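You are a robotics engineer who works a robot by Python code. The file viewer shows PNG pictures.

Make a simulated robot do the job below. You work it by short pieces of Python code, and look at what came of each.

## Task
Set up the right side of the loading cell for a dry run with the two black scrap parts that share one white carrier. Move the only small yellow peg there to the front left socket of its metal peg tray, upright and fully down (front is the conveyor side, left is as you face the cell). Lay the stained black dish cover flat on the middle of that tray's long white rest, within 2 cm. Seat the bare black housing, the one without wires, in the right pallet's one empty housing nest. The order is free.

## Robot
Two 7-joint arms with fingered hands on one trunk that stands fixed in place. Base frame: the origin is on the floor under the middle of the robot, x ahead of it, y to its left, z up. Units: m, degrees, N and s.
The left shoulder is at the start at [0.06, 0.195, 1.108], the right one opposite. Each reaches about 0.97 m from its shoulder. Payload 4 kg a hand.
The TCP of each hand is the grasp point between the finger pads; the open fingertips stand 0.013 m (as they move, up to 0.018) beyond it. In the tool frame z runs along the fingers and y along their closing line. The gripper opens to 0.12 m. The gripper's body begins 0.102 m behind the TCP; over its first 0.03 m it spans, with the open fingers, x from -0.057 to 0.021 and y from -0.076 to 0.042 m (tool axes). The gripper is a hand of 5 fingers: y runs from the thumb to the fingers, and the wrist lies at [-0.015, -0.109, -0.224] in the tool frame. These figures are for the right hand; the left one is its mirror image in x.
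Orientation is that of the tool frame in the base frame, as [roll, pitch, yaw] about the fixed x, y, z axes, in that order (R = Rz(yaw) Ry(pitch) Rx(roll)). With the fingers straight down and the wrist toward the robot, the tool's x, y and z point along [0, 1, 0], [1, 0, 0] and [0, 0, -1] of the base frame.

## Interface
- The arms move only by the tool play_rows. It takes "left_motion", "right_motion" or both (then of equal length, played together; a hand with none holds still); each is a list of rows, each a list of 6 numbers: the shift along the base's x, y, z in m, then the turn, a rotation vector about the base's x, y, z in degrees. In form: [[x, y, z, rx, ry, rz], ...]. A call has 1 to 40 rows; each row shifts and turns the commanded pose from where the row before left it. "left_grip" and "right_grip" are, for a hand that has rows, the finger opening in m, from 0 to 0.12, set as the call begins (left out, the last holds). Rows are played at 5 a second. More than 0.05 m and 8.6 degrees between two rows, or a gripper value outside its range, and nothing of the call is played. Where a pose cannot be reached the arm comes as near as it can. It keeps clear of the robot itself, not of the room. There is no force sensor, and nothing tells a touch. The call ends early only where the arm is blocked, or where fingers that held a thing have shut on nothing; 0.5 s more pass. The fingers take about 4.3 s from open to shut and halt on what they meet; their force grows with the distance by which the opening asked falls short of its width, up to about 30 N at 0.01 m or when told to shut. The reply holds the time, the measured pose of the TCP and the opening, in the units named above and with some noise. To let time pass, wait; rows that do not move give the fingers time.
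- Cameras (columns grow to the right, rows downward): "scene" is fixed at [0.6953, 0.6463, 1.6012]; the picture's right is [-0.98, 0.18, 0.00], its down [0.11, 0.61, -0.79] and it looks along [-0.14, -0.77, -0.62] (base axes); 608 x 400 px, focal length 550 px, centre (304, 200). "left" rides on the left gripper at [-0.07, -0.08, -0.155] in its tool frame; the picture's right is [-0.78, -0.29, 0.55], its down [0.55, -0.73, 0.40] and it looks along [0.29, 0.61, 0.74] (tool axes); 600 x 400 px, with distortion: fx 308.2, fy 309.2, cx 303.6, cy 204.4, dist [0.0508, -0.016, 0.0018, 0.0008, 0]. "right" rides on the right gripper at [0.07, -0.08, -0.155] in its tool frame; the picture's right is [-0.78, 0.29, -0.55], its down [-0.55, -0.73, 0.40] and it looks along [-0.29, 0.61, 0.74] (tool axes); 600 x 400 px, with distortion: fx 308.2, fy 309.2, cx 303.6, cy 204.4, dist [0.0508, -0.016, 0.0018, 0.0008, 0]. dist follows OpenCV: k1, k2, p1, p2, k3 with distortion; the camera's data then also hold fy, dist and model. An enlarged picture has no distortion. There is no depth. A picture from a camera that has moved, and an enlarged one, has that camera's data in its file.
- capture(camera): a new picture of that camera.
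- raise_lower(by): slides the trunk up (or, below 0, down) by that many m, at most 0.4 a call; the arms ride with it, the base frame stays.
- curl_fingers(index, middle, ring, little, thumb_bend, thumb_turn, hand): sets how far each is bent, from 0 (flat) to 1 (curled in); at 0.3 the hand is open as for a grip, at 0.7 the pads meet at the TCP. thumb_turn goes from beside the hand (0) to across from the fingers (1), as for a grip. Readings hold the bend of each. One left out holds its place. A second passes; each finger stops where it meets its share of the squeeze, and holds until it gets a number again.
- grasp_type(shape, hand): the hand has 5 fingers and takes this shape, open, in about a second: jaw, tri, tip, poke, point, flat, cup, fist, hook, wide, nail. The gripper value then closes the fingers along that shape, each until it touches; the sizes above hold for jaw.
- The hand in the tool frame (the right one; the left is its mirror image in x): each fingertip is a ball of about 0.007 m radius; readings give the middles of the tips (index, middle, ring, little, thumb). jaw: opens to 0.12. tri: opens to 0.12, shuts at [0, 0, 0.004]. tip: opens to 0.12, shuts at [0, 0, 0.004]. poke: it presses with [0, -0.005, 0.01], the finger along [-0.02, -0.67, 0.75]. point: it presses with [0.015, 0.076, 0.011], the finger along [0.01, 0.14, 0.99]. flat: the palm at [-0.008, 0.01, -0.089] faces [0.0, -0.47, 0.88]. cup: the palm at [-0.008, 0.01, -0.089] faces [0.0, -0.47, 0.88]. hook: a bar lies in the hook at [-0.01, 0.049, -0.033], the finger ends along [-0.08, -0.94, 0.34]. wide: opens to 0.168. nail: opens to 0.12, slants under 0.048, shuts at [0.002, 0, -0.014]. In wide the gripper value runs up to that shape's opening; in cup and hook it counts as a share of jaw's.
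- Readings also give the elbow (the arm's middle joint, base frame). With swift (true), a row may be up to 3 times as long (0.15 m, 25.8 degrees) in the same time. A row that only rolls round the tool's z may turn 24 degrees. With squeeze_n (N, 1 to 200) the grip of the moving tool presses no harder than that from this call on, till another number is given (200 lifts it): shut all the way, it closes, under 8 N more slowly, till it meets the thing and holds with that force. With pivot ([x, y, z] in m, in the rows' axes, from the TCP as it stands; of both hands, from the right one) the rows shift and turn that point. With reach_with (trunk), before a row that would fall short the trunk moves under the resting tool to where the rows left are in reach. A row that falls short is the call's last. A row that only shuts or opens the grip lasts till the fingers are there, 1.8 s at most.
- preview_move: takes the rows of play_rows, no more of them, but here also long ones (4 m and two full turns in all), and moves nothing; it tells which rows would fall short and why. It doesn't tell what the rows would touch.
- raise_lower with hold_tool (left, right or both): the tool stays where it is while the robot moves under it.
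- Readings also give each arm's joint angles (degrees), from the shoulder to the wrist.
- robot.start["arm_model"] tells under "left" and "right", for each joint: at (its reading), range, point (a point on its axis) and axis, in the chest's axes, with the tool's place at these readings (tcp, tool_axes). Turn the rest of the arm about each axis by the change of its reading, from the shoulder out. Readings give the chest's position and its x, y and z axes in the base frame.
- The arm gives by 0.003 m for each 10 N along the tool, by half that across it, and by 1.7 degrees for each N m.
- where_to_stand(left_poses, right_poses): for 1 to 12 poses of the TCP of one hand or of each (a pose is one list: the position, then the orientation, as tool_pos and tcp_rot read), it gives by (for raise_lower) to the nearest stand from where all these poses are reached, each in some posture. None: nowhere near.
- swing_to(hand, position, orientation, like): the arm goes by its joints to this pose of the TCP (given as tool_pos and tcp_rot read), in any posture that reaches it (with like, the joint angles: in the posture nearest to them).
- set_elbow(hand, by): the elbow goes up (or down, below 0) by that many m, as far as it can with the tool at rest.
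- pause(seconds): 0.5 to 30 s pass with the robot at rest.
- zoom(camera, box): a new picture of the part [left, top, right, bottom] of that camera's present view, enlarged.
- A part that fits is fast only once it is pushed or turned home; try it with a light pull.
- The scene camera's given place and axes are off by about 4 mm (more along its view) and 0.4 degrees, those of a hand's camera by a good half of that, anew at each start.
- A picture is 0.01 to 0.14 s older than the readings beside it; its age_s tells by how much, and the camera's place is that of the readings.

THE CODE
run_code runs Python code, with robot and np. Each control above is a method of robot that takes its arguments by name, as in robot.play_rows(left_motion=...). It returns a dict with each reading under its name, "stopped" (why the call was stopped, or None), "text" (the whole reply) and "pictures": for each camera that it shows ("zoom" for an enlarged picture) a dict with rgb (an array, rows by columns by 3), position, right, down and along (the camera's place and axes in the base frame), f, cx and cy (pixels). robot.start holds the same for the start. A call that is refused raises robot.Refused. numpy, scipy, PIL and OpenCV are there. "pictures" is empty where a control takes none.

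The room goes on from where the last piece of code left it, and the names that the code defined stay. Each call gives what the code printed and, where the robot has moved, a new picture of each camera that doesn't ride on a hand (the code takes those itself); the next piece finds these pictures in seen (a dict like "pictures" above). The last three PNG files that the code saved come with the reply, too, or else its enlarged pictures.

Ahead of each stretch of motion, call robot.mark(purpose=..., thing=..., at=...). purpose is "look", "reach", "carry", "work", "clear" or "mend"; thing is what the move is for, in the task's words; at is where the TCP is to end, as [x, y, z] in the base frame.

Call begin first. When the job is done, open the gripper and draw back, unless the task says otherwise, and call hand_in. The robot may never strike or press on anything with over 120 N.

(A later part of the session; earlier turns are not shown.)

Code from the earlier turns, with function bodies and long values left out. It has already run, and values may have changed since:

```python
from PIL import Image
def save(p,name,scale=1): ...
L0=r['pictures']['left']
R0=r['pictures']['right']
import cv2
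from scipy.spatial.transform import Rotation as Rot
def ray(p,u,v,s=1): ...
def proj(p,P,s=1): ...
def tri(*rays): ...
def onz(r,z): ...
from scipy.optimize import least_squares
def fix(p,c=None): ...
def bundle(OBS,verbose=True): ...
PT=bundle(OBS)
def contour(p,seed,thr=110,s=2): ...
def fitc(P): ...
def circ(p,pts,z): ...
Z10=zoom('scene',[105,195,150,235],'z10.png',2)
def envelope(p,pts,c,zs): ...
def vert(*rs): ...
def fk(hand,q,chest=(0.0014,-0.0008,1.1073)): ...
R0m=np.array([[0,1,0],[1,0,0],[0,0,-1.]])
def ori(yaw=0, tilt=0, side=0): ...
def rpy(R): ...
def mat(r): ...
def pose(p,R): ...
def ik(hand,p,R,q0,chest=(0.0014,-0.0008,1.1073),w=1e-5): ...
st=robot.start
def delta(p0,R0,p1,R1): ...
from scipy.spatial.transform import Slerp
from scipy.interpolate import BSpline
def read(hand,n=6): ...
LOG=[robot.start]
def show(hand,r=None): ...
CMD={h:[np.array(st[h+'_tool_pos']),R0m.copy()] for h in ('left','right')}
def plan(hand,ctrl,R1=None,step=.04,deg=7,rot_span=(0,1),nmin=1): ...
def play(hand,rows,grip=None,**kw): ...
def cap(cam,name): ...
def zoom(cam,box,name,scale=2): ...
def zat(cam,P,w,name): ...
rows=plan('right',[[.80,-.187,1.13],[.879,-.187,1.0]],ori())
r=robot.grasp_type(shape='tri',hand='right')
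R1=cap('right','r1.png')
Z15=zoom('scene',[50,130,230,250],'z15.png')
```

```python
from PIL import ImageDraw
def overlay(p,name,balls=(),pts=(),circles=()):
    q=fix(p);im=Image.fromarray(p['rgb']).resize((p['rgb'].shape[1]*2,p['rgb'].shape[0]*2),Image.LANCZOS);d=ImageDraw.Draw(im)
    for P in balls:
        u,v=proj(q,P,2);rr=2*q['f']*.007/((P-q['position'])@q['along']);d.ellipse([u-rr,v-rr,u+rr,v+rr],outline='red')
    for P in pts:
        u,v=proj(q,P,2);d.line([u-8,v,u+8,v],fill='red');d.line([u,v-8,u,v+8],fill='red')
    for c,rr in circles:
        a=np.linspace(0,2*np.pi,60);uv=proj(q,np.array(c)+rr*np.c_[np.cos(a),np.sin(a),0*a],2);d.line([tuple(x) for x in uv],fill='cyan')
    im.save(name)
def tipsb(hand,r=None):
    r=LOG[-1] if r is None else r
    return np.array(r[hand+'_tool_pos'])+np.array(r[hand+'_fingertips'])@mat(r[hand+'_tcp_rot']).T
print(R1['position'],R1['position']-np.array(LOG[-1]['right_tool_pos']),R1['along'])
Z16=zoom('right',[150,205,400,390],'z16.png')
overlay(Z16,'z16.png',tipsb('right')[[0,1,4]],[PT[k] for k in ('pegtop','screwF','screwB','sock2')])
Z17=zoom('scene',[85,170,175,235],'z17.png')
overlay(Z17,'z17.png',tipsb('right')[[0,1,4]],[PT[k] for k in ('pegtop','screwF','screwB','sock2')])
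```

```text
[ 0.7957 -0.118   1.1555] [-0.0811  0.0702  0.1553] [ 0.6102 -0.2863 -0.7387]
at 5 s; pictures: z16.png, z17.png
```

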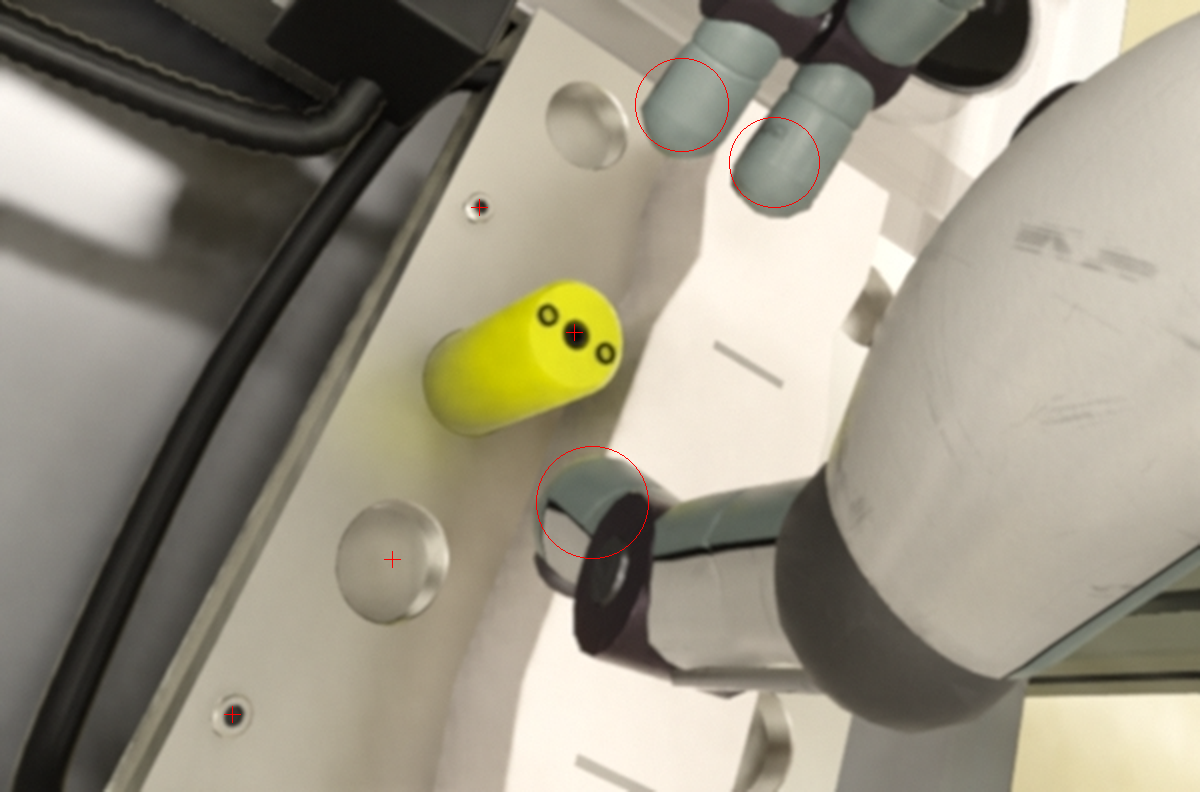

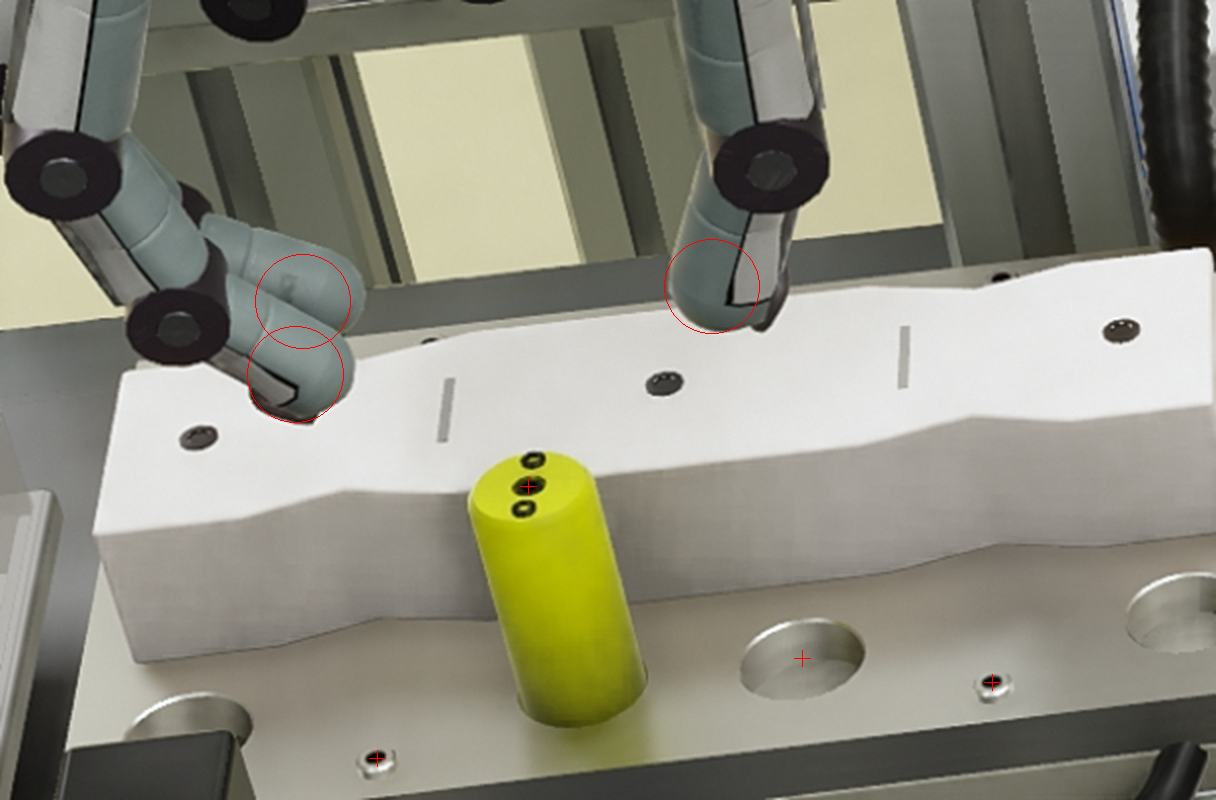

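```python
CT={'right':(np.array([.07,-.08,-.155]),R0m.T@np.stack([R0['right'],R0['down'],R0['along']],1)),'left':(np.array([-.07,-.08,-.155]),R0m.T@np.stack([L0['right'],L0['down'],L0['along']],1))}
def tcp(hand):
    p=robot.capture(camera=hand)['pictures'][hand];A=np.stack([p['right'],p['down'],p['along']],1)
    R=Rot.from_matrix(A@CT[hand][1].T).as_matrix();return p['position']-R@CT[hand][0],R
def sync(hand):
    p,R=tcp(hand);print('tcp',p,rpy(R).round(2),'cmd was',CMD[hand][0]);CMD[hand][0]=p;return p
sync('right')
G=[.879,-.1895,.957]
robot.mark(purpose='reach',thing='small yellow peg',at=G)
play('right',plan('right',[[G[0],G[1],.985],G],step=.013),grip=.032)
print(tcp('right')[0])
Z18=zoom('right',[200,205,380,350],'z18.png')
play('right',[[0]*6],grip=0,squeeze_n=10)
show('right');print(tcp('right')[0])
Z19=zoom('right',[200,205,380,350],'z19.png')
Z20=zoom('scene',[85,170,190,240],'z20.png')
```

```text
tcp [ 0.8754 -0.1879  1.0003] [-179.88   -0.04   90.03] cmd was [ 0.879 -0.187  1.   ]
rows 5 stopped None cmd [ 0.879  -0.1895  0.957 ] at [0.882, -0.1893, 0.9569] [-179.9, -0.1, 90.0] 0.0322
[ 0.8824 -0.1887  0.957 ]
rows 1 stopped None cmd [ 0.879  -0.1895  0.957 ] at [0.8818, -0.1894, 0.9567] [-179.9, -0.1, 90.0] 0.0117
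right [ 0.8818 -0.1894  0.9567] [-179.9, -0.1, 90.0] w 0.0117 t 8.6
[[ 0.0084  0.0111  0.0048  0.8929 -0.181   0.9519]
 [-0.0088  0.0118  0.0051  0.8936 -0.1982  0.9516]
 [-0.0237 -0.0087 -0.0735  0.8732 -0.2132  1.0302]
 [-0.0372 -0.0089 -0.0799  0.873  -0.2267  1.0366]
 [-0.0003 -0.0153  0.0034  0.8665 -0.1897  0.9533]]
[0.67, 0.67, 0.99, 1.0, 0.65, 1.0] [0.0, 70.8, 19.9, 33.6, -51.2, 46.4, 20.3] [0.4059, -0.2105, 1.191] [0.0031, 0.0006, 1.1074]
[ 0.8821 -0.1888  0.9568]
at 9 s; pictures: scene, z18.png, z19.png, z20.png
```

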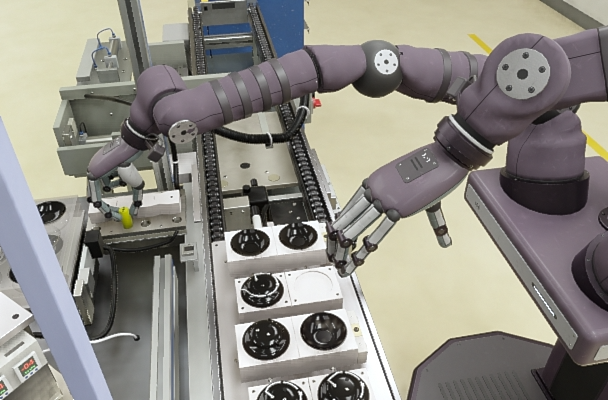

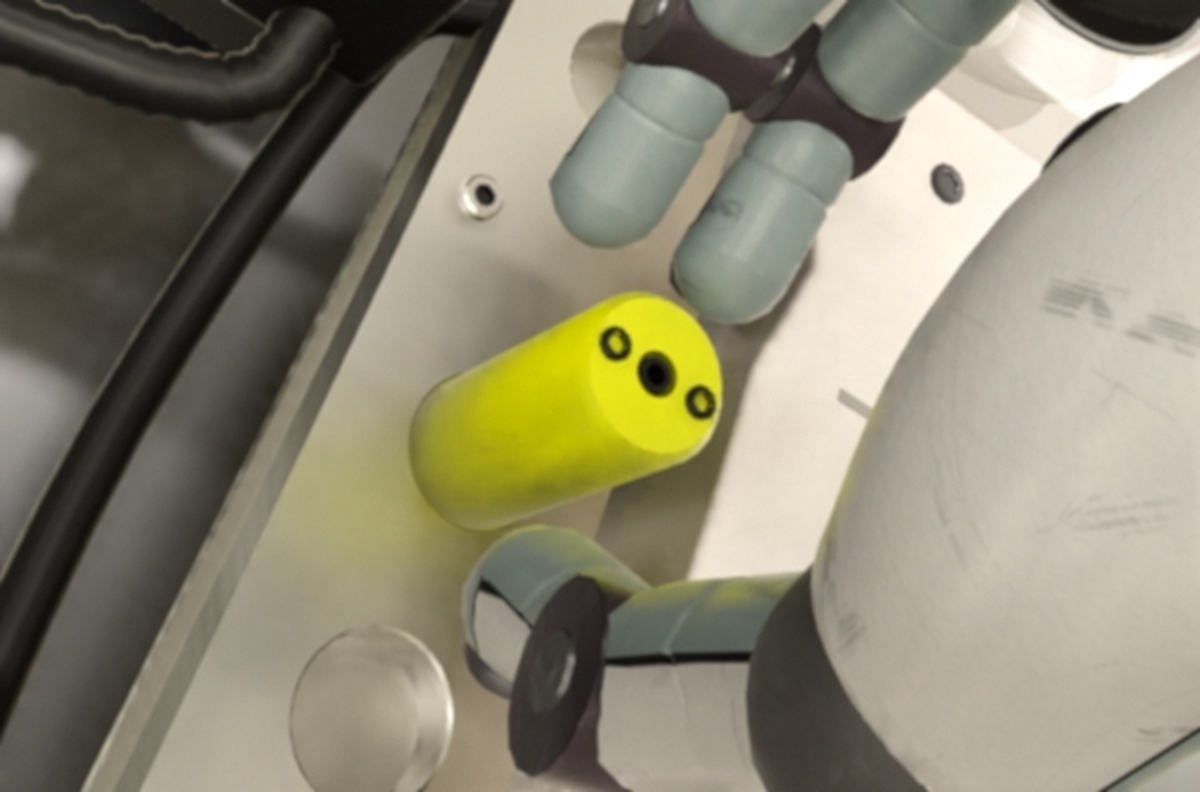

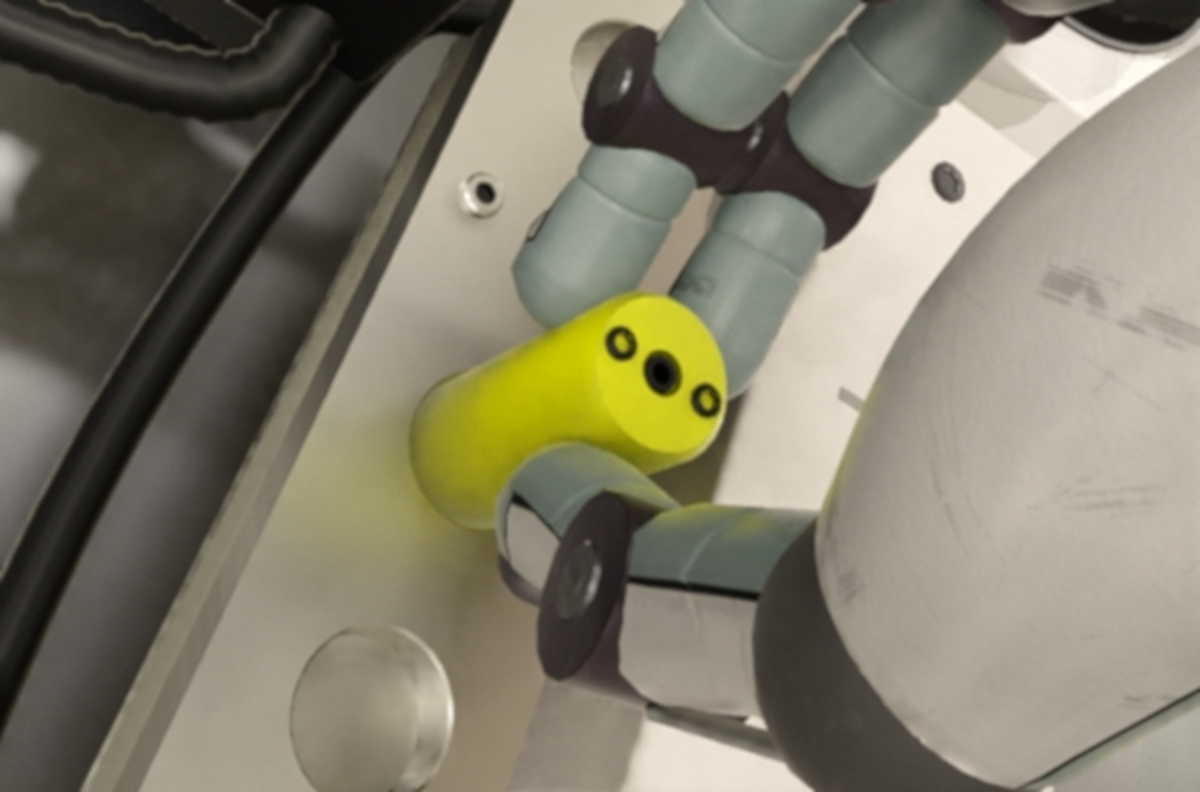

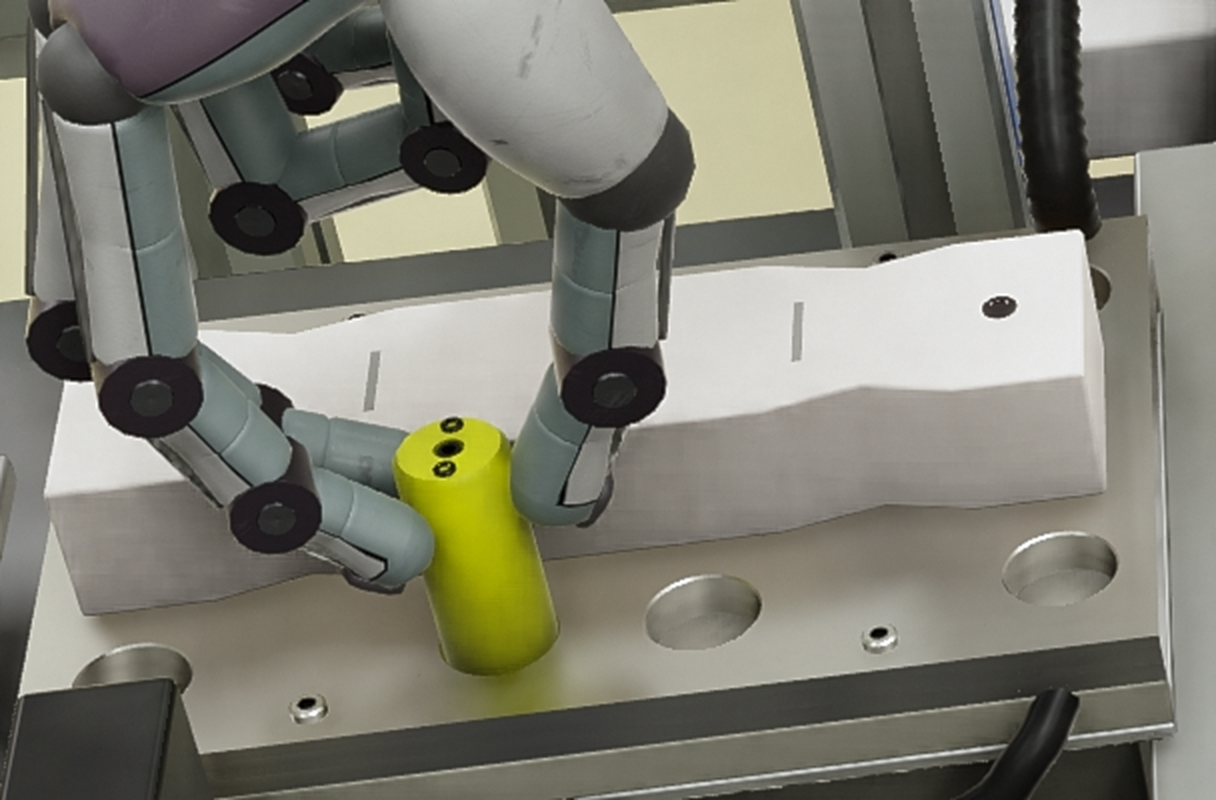

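```python
CMD['right'][0]=np.array([.8824,-.1887,.9569])
g=CMD['right'][0].copy();T=g+[-.092,-.0002,.014]
robot.mark(purpose='carry',thing='small yellow peg',at=list(map(float,g+[-.092,0,0])))
up=[[0,0,.003,0,0,0],[0,0,.005,0,0,0],[0,0,.007,0,0,0]]
CMD['right'][0]=g+[0,0,.015]
rows=plan('right',[g+[0,0,.03],T+[0,0,.016],T],step=.022)
CMD['right'][0]=g
play('right',np.r_[up,rows])
show('right');print(tcp('right')[0])
Z21=zoom('right',[200,205,380,350],'z21.png')
Z22=zoom('scene',[135,180,205,235],'z22.png')
```

```text
rows 10 stopped None cmd [ 0.7904 -0.1889  0.9709] at [0.7888, -0.1885, 0.9694] [-179.9, -0.1, 90.0] 0.0114
right [ 0.7888 -0.1885  0.9694] [-179.9, -0.1, 90.0] w 0.0114 t 12.0
[[ 0.0084  0.0111  0.0048  0.7999 -0.1801  0.9646]
 [-0.0088  0.0118  0.0051  0.8006 -0.1973  0.9643]
 [-0.0239 -0.0055 -0.0773  0.7834 -0.2125  1.0467]
 [-0.0373 -0.0064 -0.084   0.7825 -0.2259  1.0533]
 [-0.0003 -0.0153  0.0034  0.7735 -0.1888  0.966 ]]
[0.67, 0.67, 1.0, 1.0, 0.65, 1.0] [-2.3, 45.5, 5.1, 80.5, -56.0, 27.2, 42.9] [0.3345, -0.2562, 1.3215] [0.0028, 0.0005, 1.1079]
[ 0.7886 -0.1881  0.9696]
at 12 s; pictures: scene, z21.png, z22.png
```

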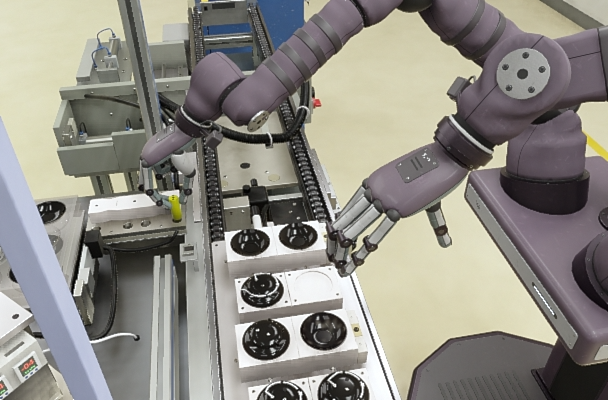

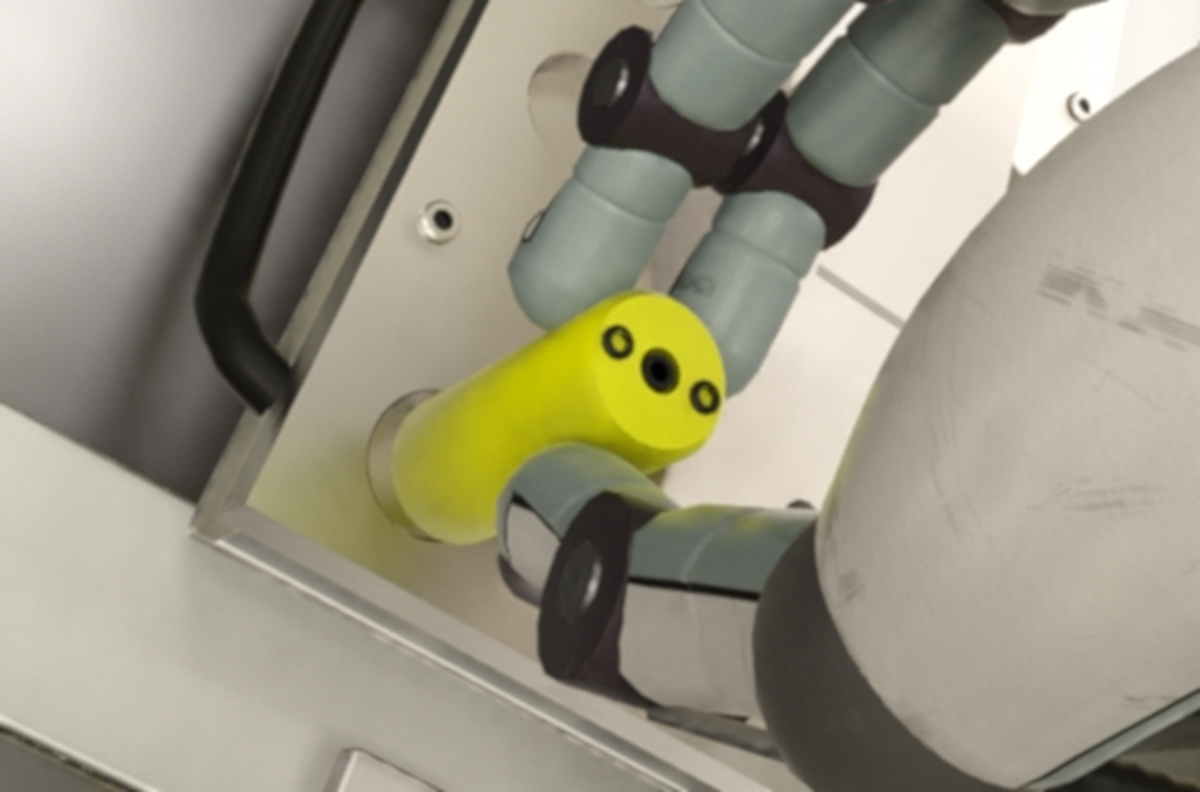

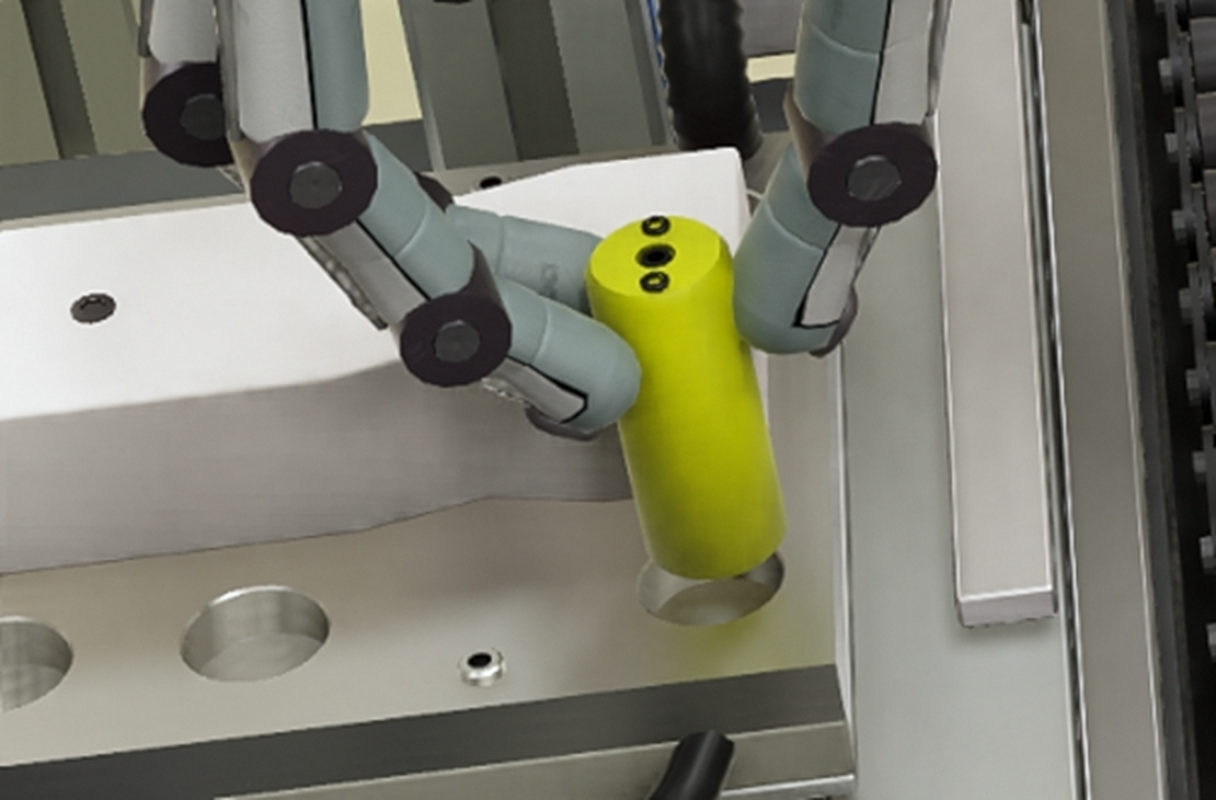

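```python
print(tcp('right')[0])
Z21=zoom('right',[235,240,325,315],'z21.png')
Z22=zoom('scene',[150,188,200,228],'z22.png')
def ycont(p):
    im=np.asarray(Image.fromarray(p['rgb']).resize((p['rgb'].shape[1]*2,p['rgb'].shape[0]*2),Image.LANCZOS)).astype(float)
    m=((im[...,1]-im[...,2])/(im[...,1]+5)>.45).astype(np.uint8)
    cs,_=cv2.findContours(m,cv2.RETR_EXTERNAL,cv2.CHAIN_APPROX_NONE);return max(cs,key=len)[:,0,:]+.5
for p,n in ((Z21,'z21.png'),(Z22,'z22.png')):
    overlay(p,n,pts=[PT['screwF']],circles=[([.788,-.1898,.9216],.0096)])
```

```text
[ 0.7886 -0.1881  0.9696]
at 12 s; pictures: z21.png, z22.png
```

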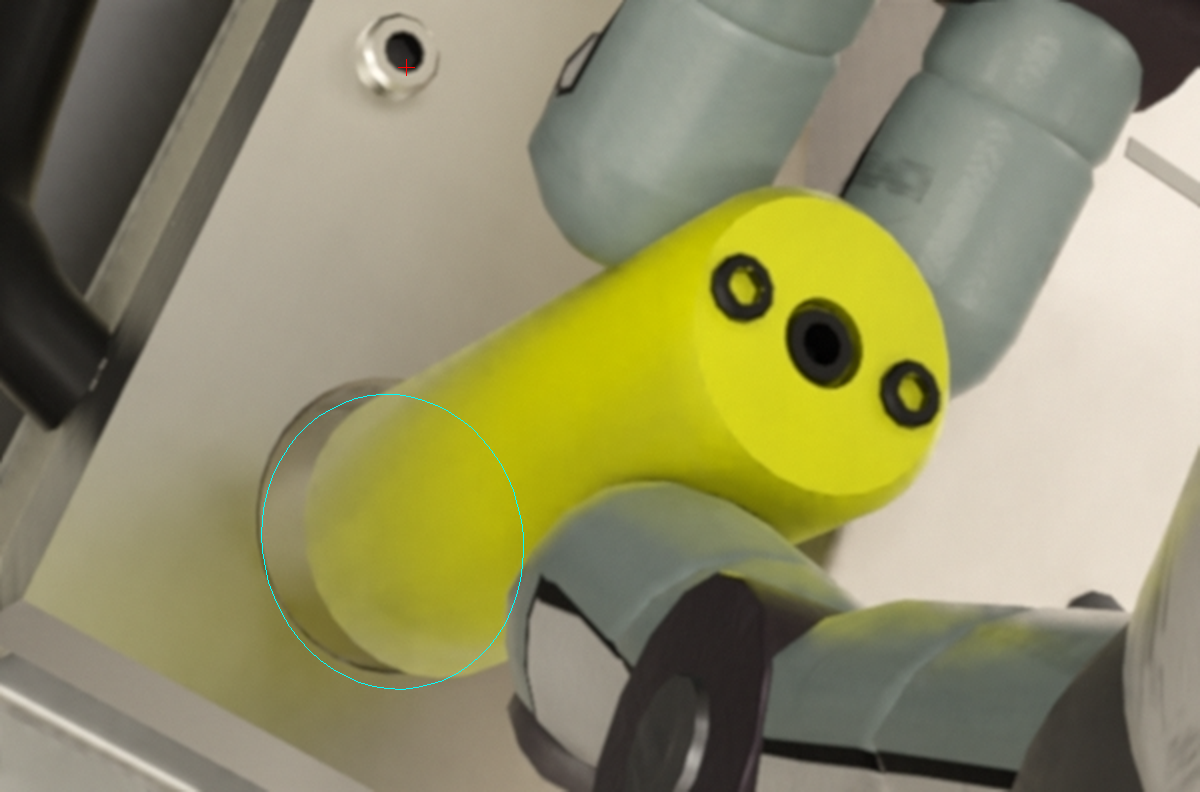

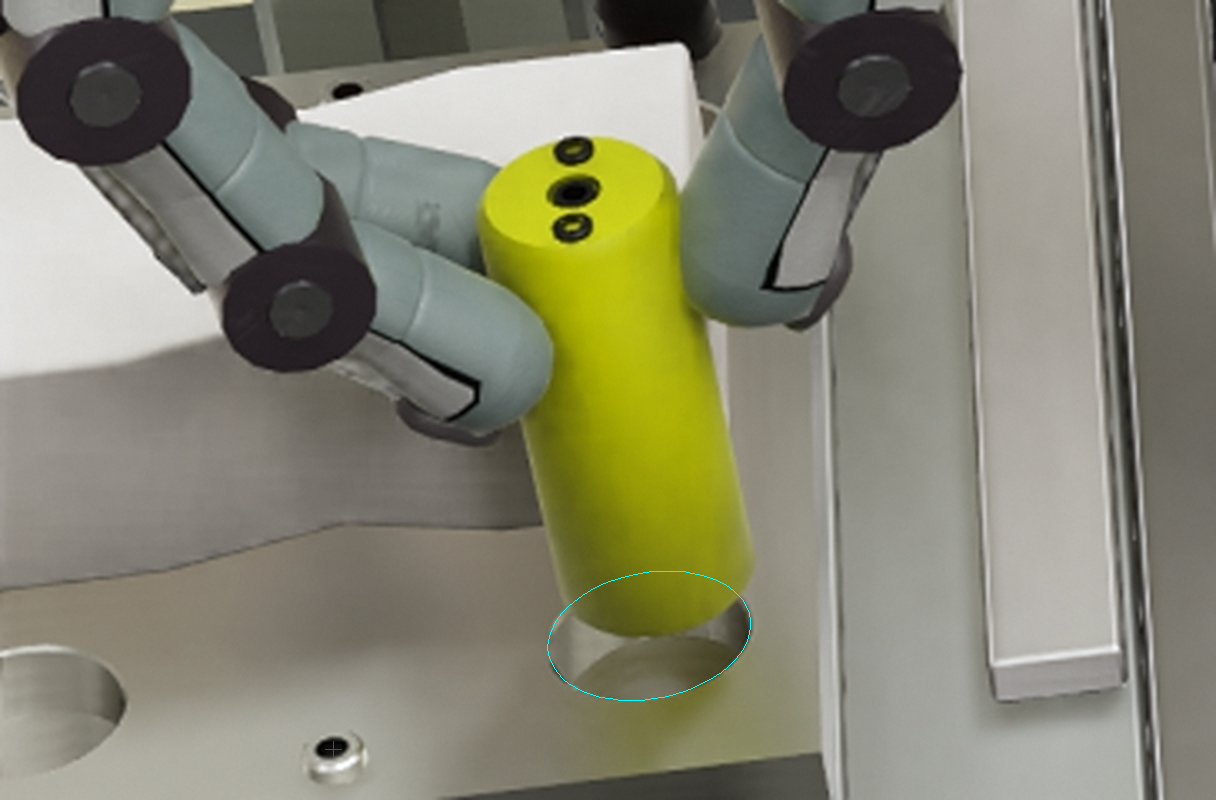

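```python
sh=PT['screwF']-onz(ray(fix(Z21),404,51,2),PT['screwF'][2]);print('shift',sh)
Zs=dict(Z21);Zs['position']=Z21['position']+sh
f21=[(340,425),(315,465),(305,520),(315,580),(345,635),(395,668),(450,677)]
f22=[(562,595),(585,622),(640,637),(700,626),(735,602),(753,568)]
def fit3(views,x0):
    R=[ray(fix(p),u,v,2) for p,pts in views for u,v in pts]
    s=least_squares(lambda x:[np.linalg.norm(onz(r,x[2])[:2]-x[:2])-x[3] for r in R],x0,x_scale=.001,loss='soft_l1',f_scale=.0003,gtol=1e-14)
    return s.x,np.std(s.fun)
print('foot',fit3([(Zs,f21),(Z22,f22)],[.788,-.19,.927,.009]))
print('top',tri(ray(fix(Zs),824,343,2),ray(fix(Z22),574,190,2)))
print('sock',circ(Zs,[(380,377),(320,398),(275,450),(256,520),(275,595),(320,648),(390,673)],.9216))
print('tcp at picture',tcp('right')[0]+sh)
print('top before',tri(ray(fix(Z19),662,373,2),ray(fix(Z20),449,447,2)))
```

```text
shift [-0.001  -0.0007  0.    ]
foot (array([ 0.7861, -0.1902,  0.9286,  0.0092]), np.float64(0.00011051234980214766))
top (array([ 0.7871, -0.1895,  0.9759]), array([0.0001, 0.0001]))
sock (array([ 0.7878, -0.1898,  0.0097]), 8e-05)
tcp at picture [ 0.7877 -0.1887  0.9696]
top before (array([ 0.8803, -0.1893,  0.9631]), array([0.0009, 0.0009]))
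at 12 s; pictures: none, as the robot has not moved
```

```python
play('right',[[0,0,-.003,0,0,0],[0,0,-.002,0,0,0],[0,0,-.001,0,0,0]])
print(tcp('right')[0])
Z23=zoom('right',[235,240,325,315],'z23.png')
Z24=zoom('scene',[150,188,200,228],'z24.png')
for p,n in ((Z23,'z23.png'),(Z24,'z24.png')):
    overlay(p,n,pts=[PT['screwF']],circles=[([.788,-.1898,.9216],.0096)])
```

```text
rows 3 stopped None cmd [ 0.7904 -0.1889  0.9649] at [0.7892, -0.1886, 0.9649] [-179.9, -0.1, 90.0] 0.0108
[ 0.79   -0.1864  0.9645]
at 13 s; pictures: scene, z23.png, z24.png
```

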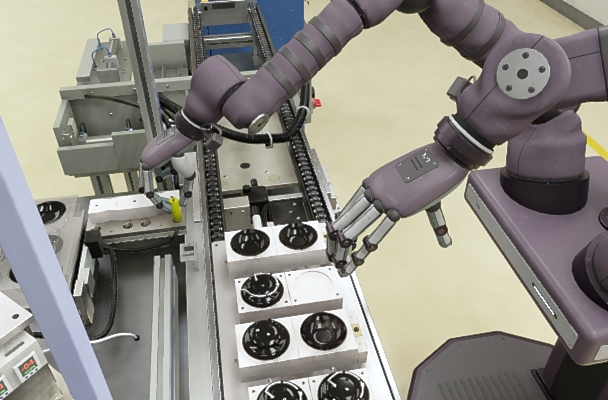

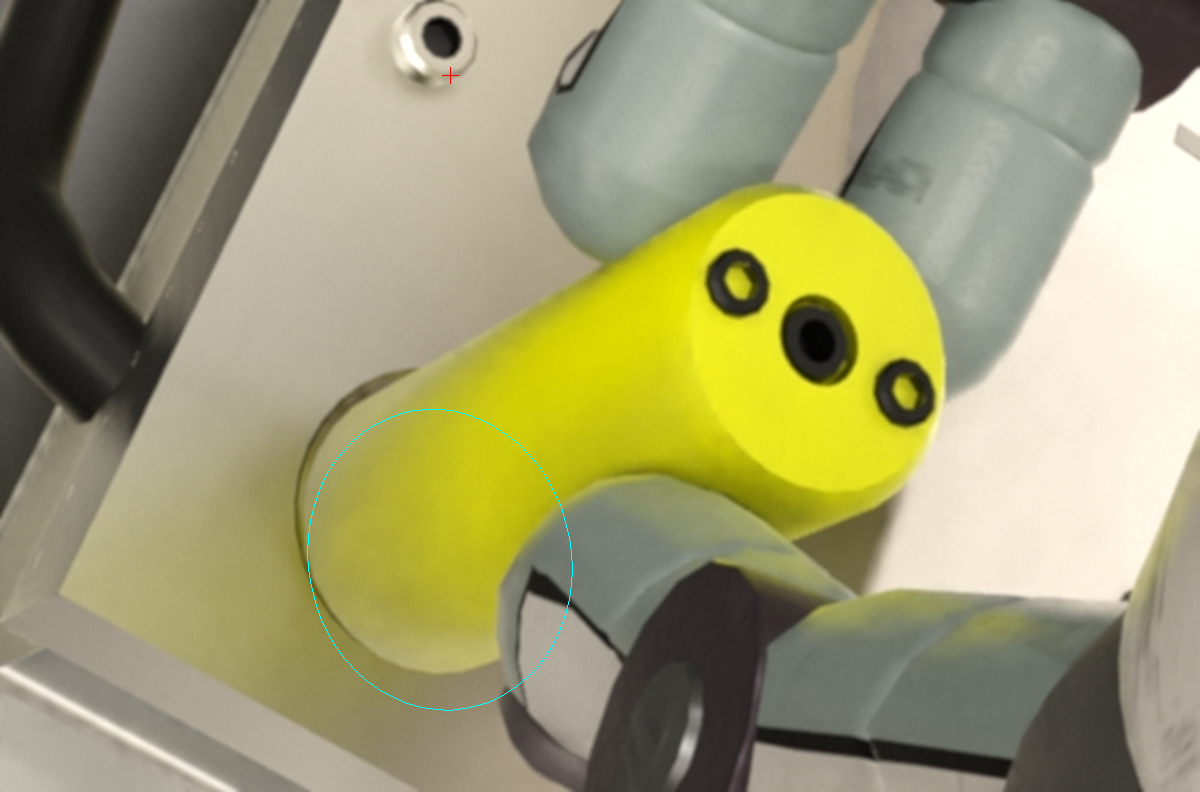

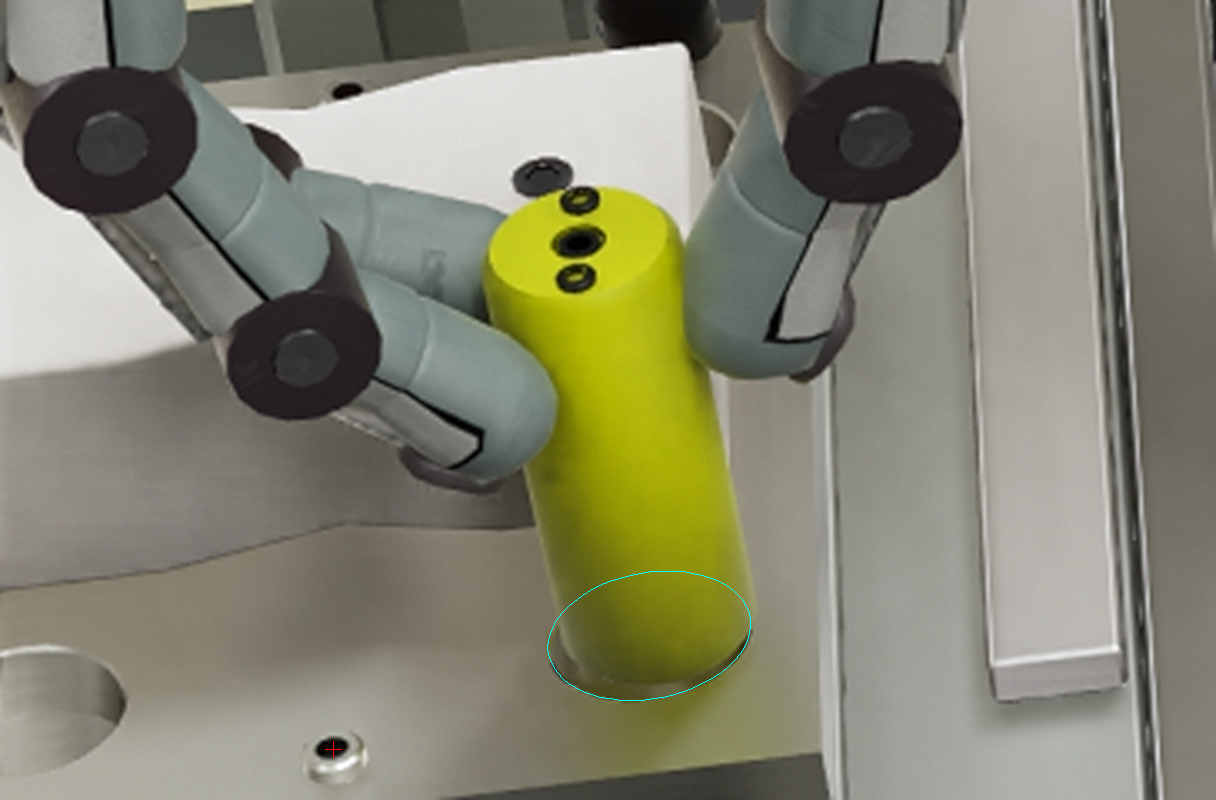

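```python
sh=PT['screwF']-onz(ray(fix(Z23),441,38,2),PT['screwF'][2]);print('shift',sh)
Zs=dict(Z23);Zs['position']=Z23['position']+sh
f23=[(345,412),(317,455),(305,515),(315,578),(345,630),(390,663),(445,674)]
f24=[(563,642),(586,670),(640,685),(700,673),(735,650),(755,615)]
print('foot',fit3([(Zs,f23),(Z24,f24)],[.788,-.19,.927,.009]))
print('top',tri(ray(fix(Zs),819,340,2),ray(fix(Z24),579,241,2)))
print('sock',circ(Zs,[(410,369),(360,388),(317,435),(295,505),(308,580),(335,622)],.9216))
for z in (.9225,.9235,.9245):print(z,circ(Zs,f23,z),circ(Z24,f24,z))
```

```text
shift [-0.0021 -0.0018  0.    ]
foot (array([ 0.7868, -0.1896,  0.9234,  0.0093]), np.float64(0.00010727798555440326))
top (array([ 0.7874, -0.1887,  0.9705]), array([0.0001, 0.0001]))
sock (array([ 0.7878, -0.19  ,  0.0099]), 6e-05)
0.9225 (array([ 0.7873, -0.19  ,  0.0095]), 5e-05) (array([ 0.787 , -0.1904,  0.0091]), 6e-05)
0.9235 (array([ 0.7869, -0.1897,  0.0094]), 5e-05) (array([ 0.7869, -0.1892,  0.0091]), 6e-05)
0.9245 (array([ 0.7865, -0.1893,  0.0094]), 5e-05) (array([ 0.7867, -0.1879,  0.0091]), 6e-05)
at 13 s; pictures: none, as the robot has not moved
```

```python
play('right',[[.0012,-.0002,-.0003,0,0,0],[0,0,-.001,0,0,0],[0,0,-.0015,0,0,0],[0,0,-.002,0,0,0],[0,0,-.002,0,0,0],[0,0,-.0015,0,0,0],[0,0,-.001,0,0,0]])
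show('right')
Z25=zoom('right',[235,240,325,315],'z25.png')
Z26=zoom('scene',[150,188,200,228],'z26.png')
overlay(Z26,'z26.png',pts=[PT['screwF'],[.788,-.1898,PT['pegtop'][2]]])
```

```text
rows 7 stopped None cmd [ 0.7916 -0.1891  0.9556] at [0.7909, -0.188, 0.9561] [-179.9, -0.1, 90.0] 0.0108
right [ 0.7909 -0.188   0.9561] [-179.9, -0.1, 90.0] w 0.0108 t 14.7
[[ 0.0094  0.0105  0.0049  0.8014 -0.1786  0.9512]
 [-0.0088  0.0118  0.0051  0.8027 -0.1968  0.951 ]
 [-0.0239 -0.0055 -0.0773  0.7855 -0.212   1.0334]
 [-0.0373 -0.0064 -0.084   0.7846 -0.2254  1.04  ]
 [-0.0002 -0.0152  0.004   0.7757 -0.1882  0.9521]]
[0.67, 0.67, 1.0, 1.0, 0.65, 1.0] [-2.6, 46.7, 3.7, 80.7, -56.8, 25.6, 44.1] [0.3433, -0.2558, 1.3174] [0.0027, 0.0005, 1.1079]
at 15 s; pictures: scene, z25.png, z26.png
```

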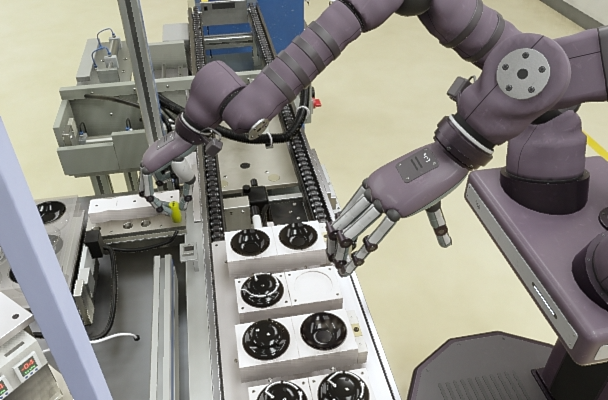

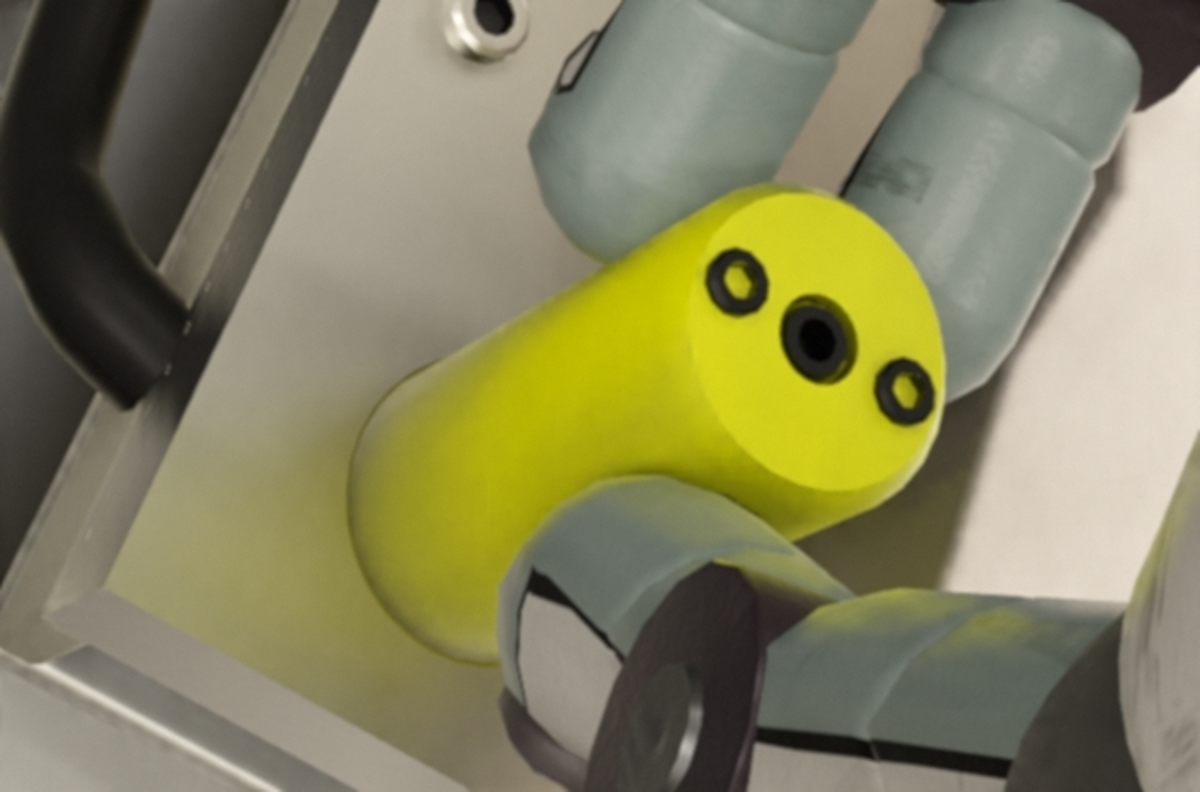

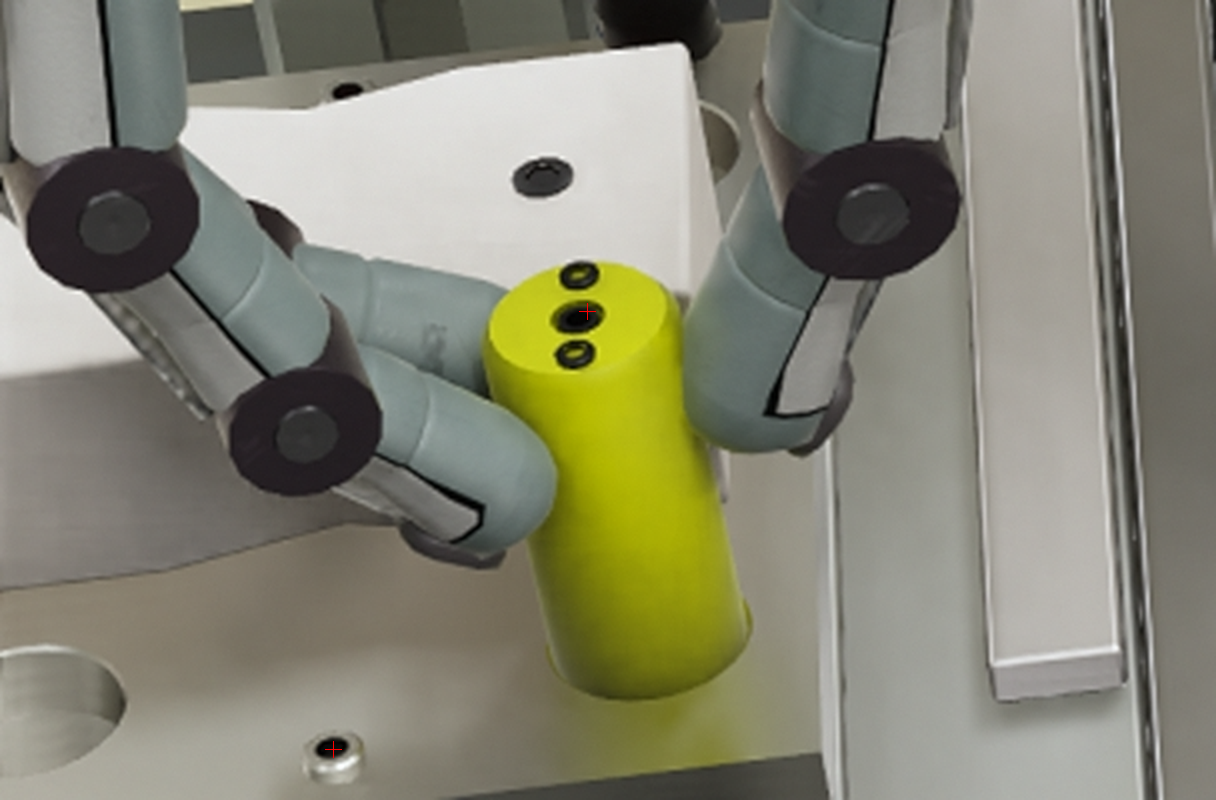

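```python
g=CMD['right'][0].copy();W=[.64,-.17,1.06]
rows=np.r_[np.zeros((3,6)),plan('right',[g+[0,0,.05],g+[-.02,0,.10],W],ori(40,1),step=.035,rot_span=(.2,1))]
print(robot.preview_move(right_motion=rows.tolist())['text'])
robot.mark(purpose='clear',thing='small yellow peg',at=W)
play('right',rows,grip=.09)
show('right')
Z27=zoom('scene',[150,188,200,228],'z27.png')
overlay(Z27,'z27.png',pts=[PT['screwF'],[.788,-.1898,PT['pegtop'][2]]])
H=[.659,.137,.985]
rows=plan('left',[[.65,.14,1.09],H],ori(-90,1.4),rot_span=(0,.92),deg=8)
pv=robot.preview_move(left_motion=rows.tolist())['text'];print(pv)
if pv.startswith('every'):
    robot.mark(purpose='reach',thing='bare black housing',at=[.658,.137,.95])
    LOG.append(robot.grasp_type(shape='tri',hand='left'))
    play('left',rows,grip=.088)
    show('left')
    L1=cap('left','l1.png')
    R2=cap('right','r2.png')
```

```text
every row is in reach
right fingertips at the last pose, as now bent (base frame): [[0.641, -0.156, 1.056], [0.653, -0.169, 1.057], [0.648, -0.193, 1.138], [0.657, -0.204, 1.144], [0.627, -0.179, 1.056]]
rows 13 stopped None cmd [ 0.64 -0.17  1.06] at [0.6389, -0.1695, 1.0606] [178.9, 0.3, 130.1] 0.0904
right [ 0.6389 -0.1695  1.0606] [178.9, 0.3, 130.1] w 0.0904 t 18.8
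[[ 0.0089  0.051   0.005   0.6723 -0.1298  1.0565]
 [-0.0078  0.052   0.0051  0.6838 -0.1419  1.0565]
 [-0.0244 -0.0097 -0.0661  0.646  -0.195   1.1266]
 [-0.037  -0.01   -0.0724  0.6538 -0.2048  1.133 ]
 [-0.0002 -0.053   0.004   0.5986 -0.2038  1.0556]]
[0.4, 0.4, 0.95, 0.96, 0.4, 0.99] [26.2, 24.0, 42.4, 101.4, -27.5, 33.4, -16.5] [0.2242, -0.3485, 1.3844] [0.0015, 0.0003, 1.108]
every row is in reach
left fingertips at the last pose, as now bent (base frame): [[0.652, 0.071, 0.982], [0.669, 0.071, 0.982], [0.686, 0.07, 0.987], [0.701, 0.07, 1.005], [0.658, 0.205, 0.982]]
rows 17 stopped None cmd [0.659 0.137 0.985] at [0.6582, 0.1377, 0.9859] [178.4, 0.0, 0.1] 0.088
left [0.6582 0.1377 0.9859] [178.4, 0.0, 0.1] w 0.088 t 24.3
[[-0.0096  0.0513  0.0043  0.6487  0.0863  0.983 ]
 [ 0.0091  0.0513  0.0048  0.6674  0.0863  0.9825]
 [ 0.0238 -0.0095 -0.0661  0.682   0.1491  1.0517]
 [ 0.037  -0.0109 -0.0731  0.6952  0.1507  1.0587]
 [-0.0002 -0.0518  0.0045  0.6579  0.1894  0.98  ]]
[0.41, 0.41, 0.95, 0.96, 0.4, 0.99] [10.8, 44.1, 25.2, 71.1, 1.2, 65.1, -83.0] [0.3278, 0.3074, 1.3108] [0.0028, -0.0, 1.1085]
at 24 s; pictures: scene, z27.png, l1.png, r2.png
```

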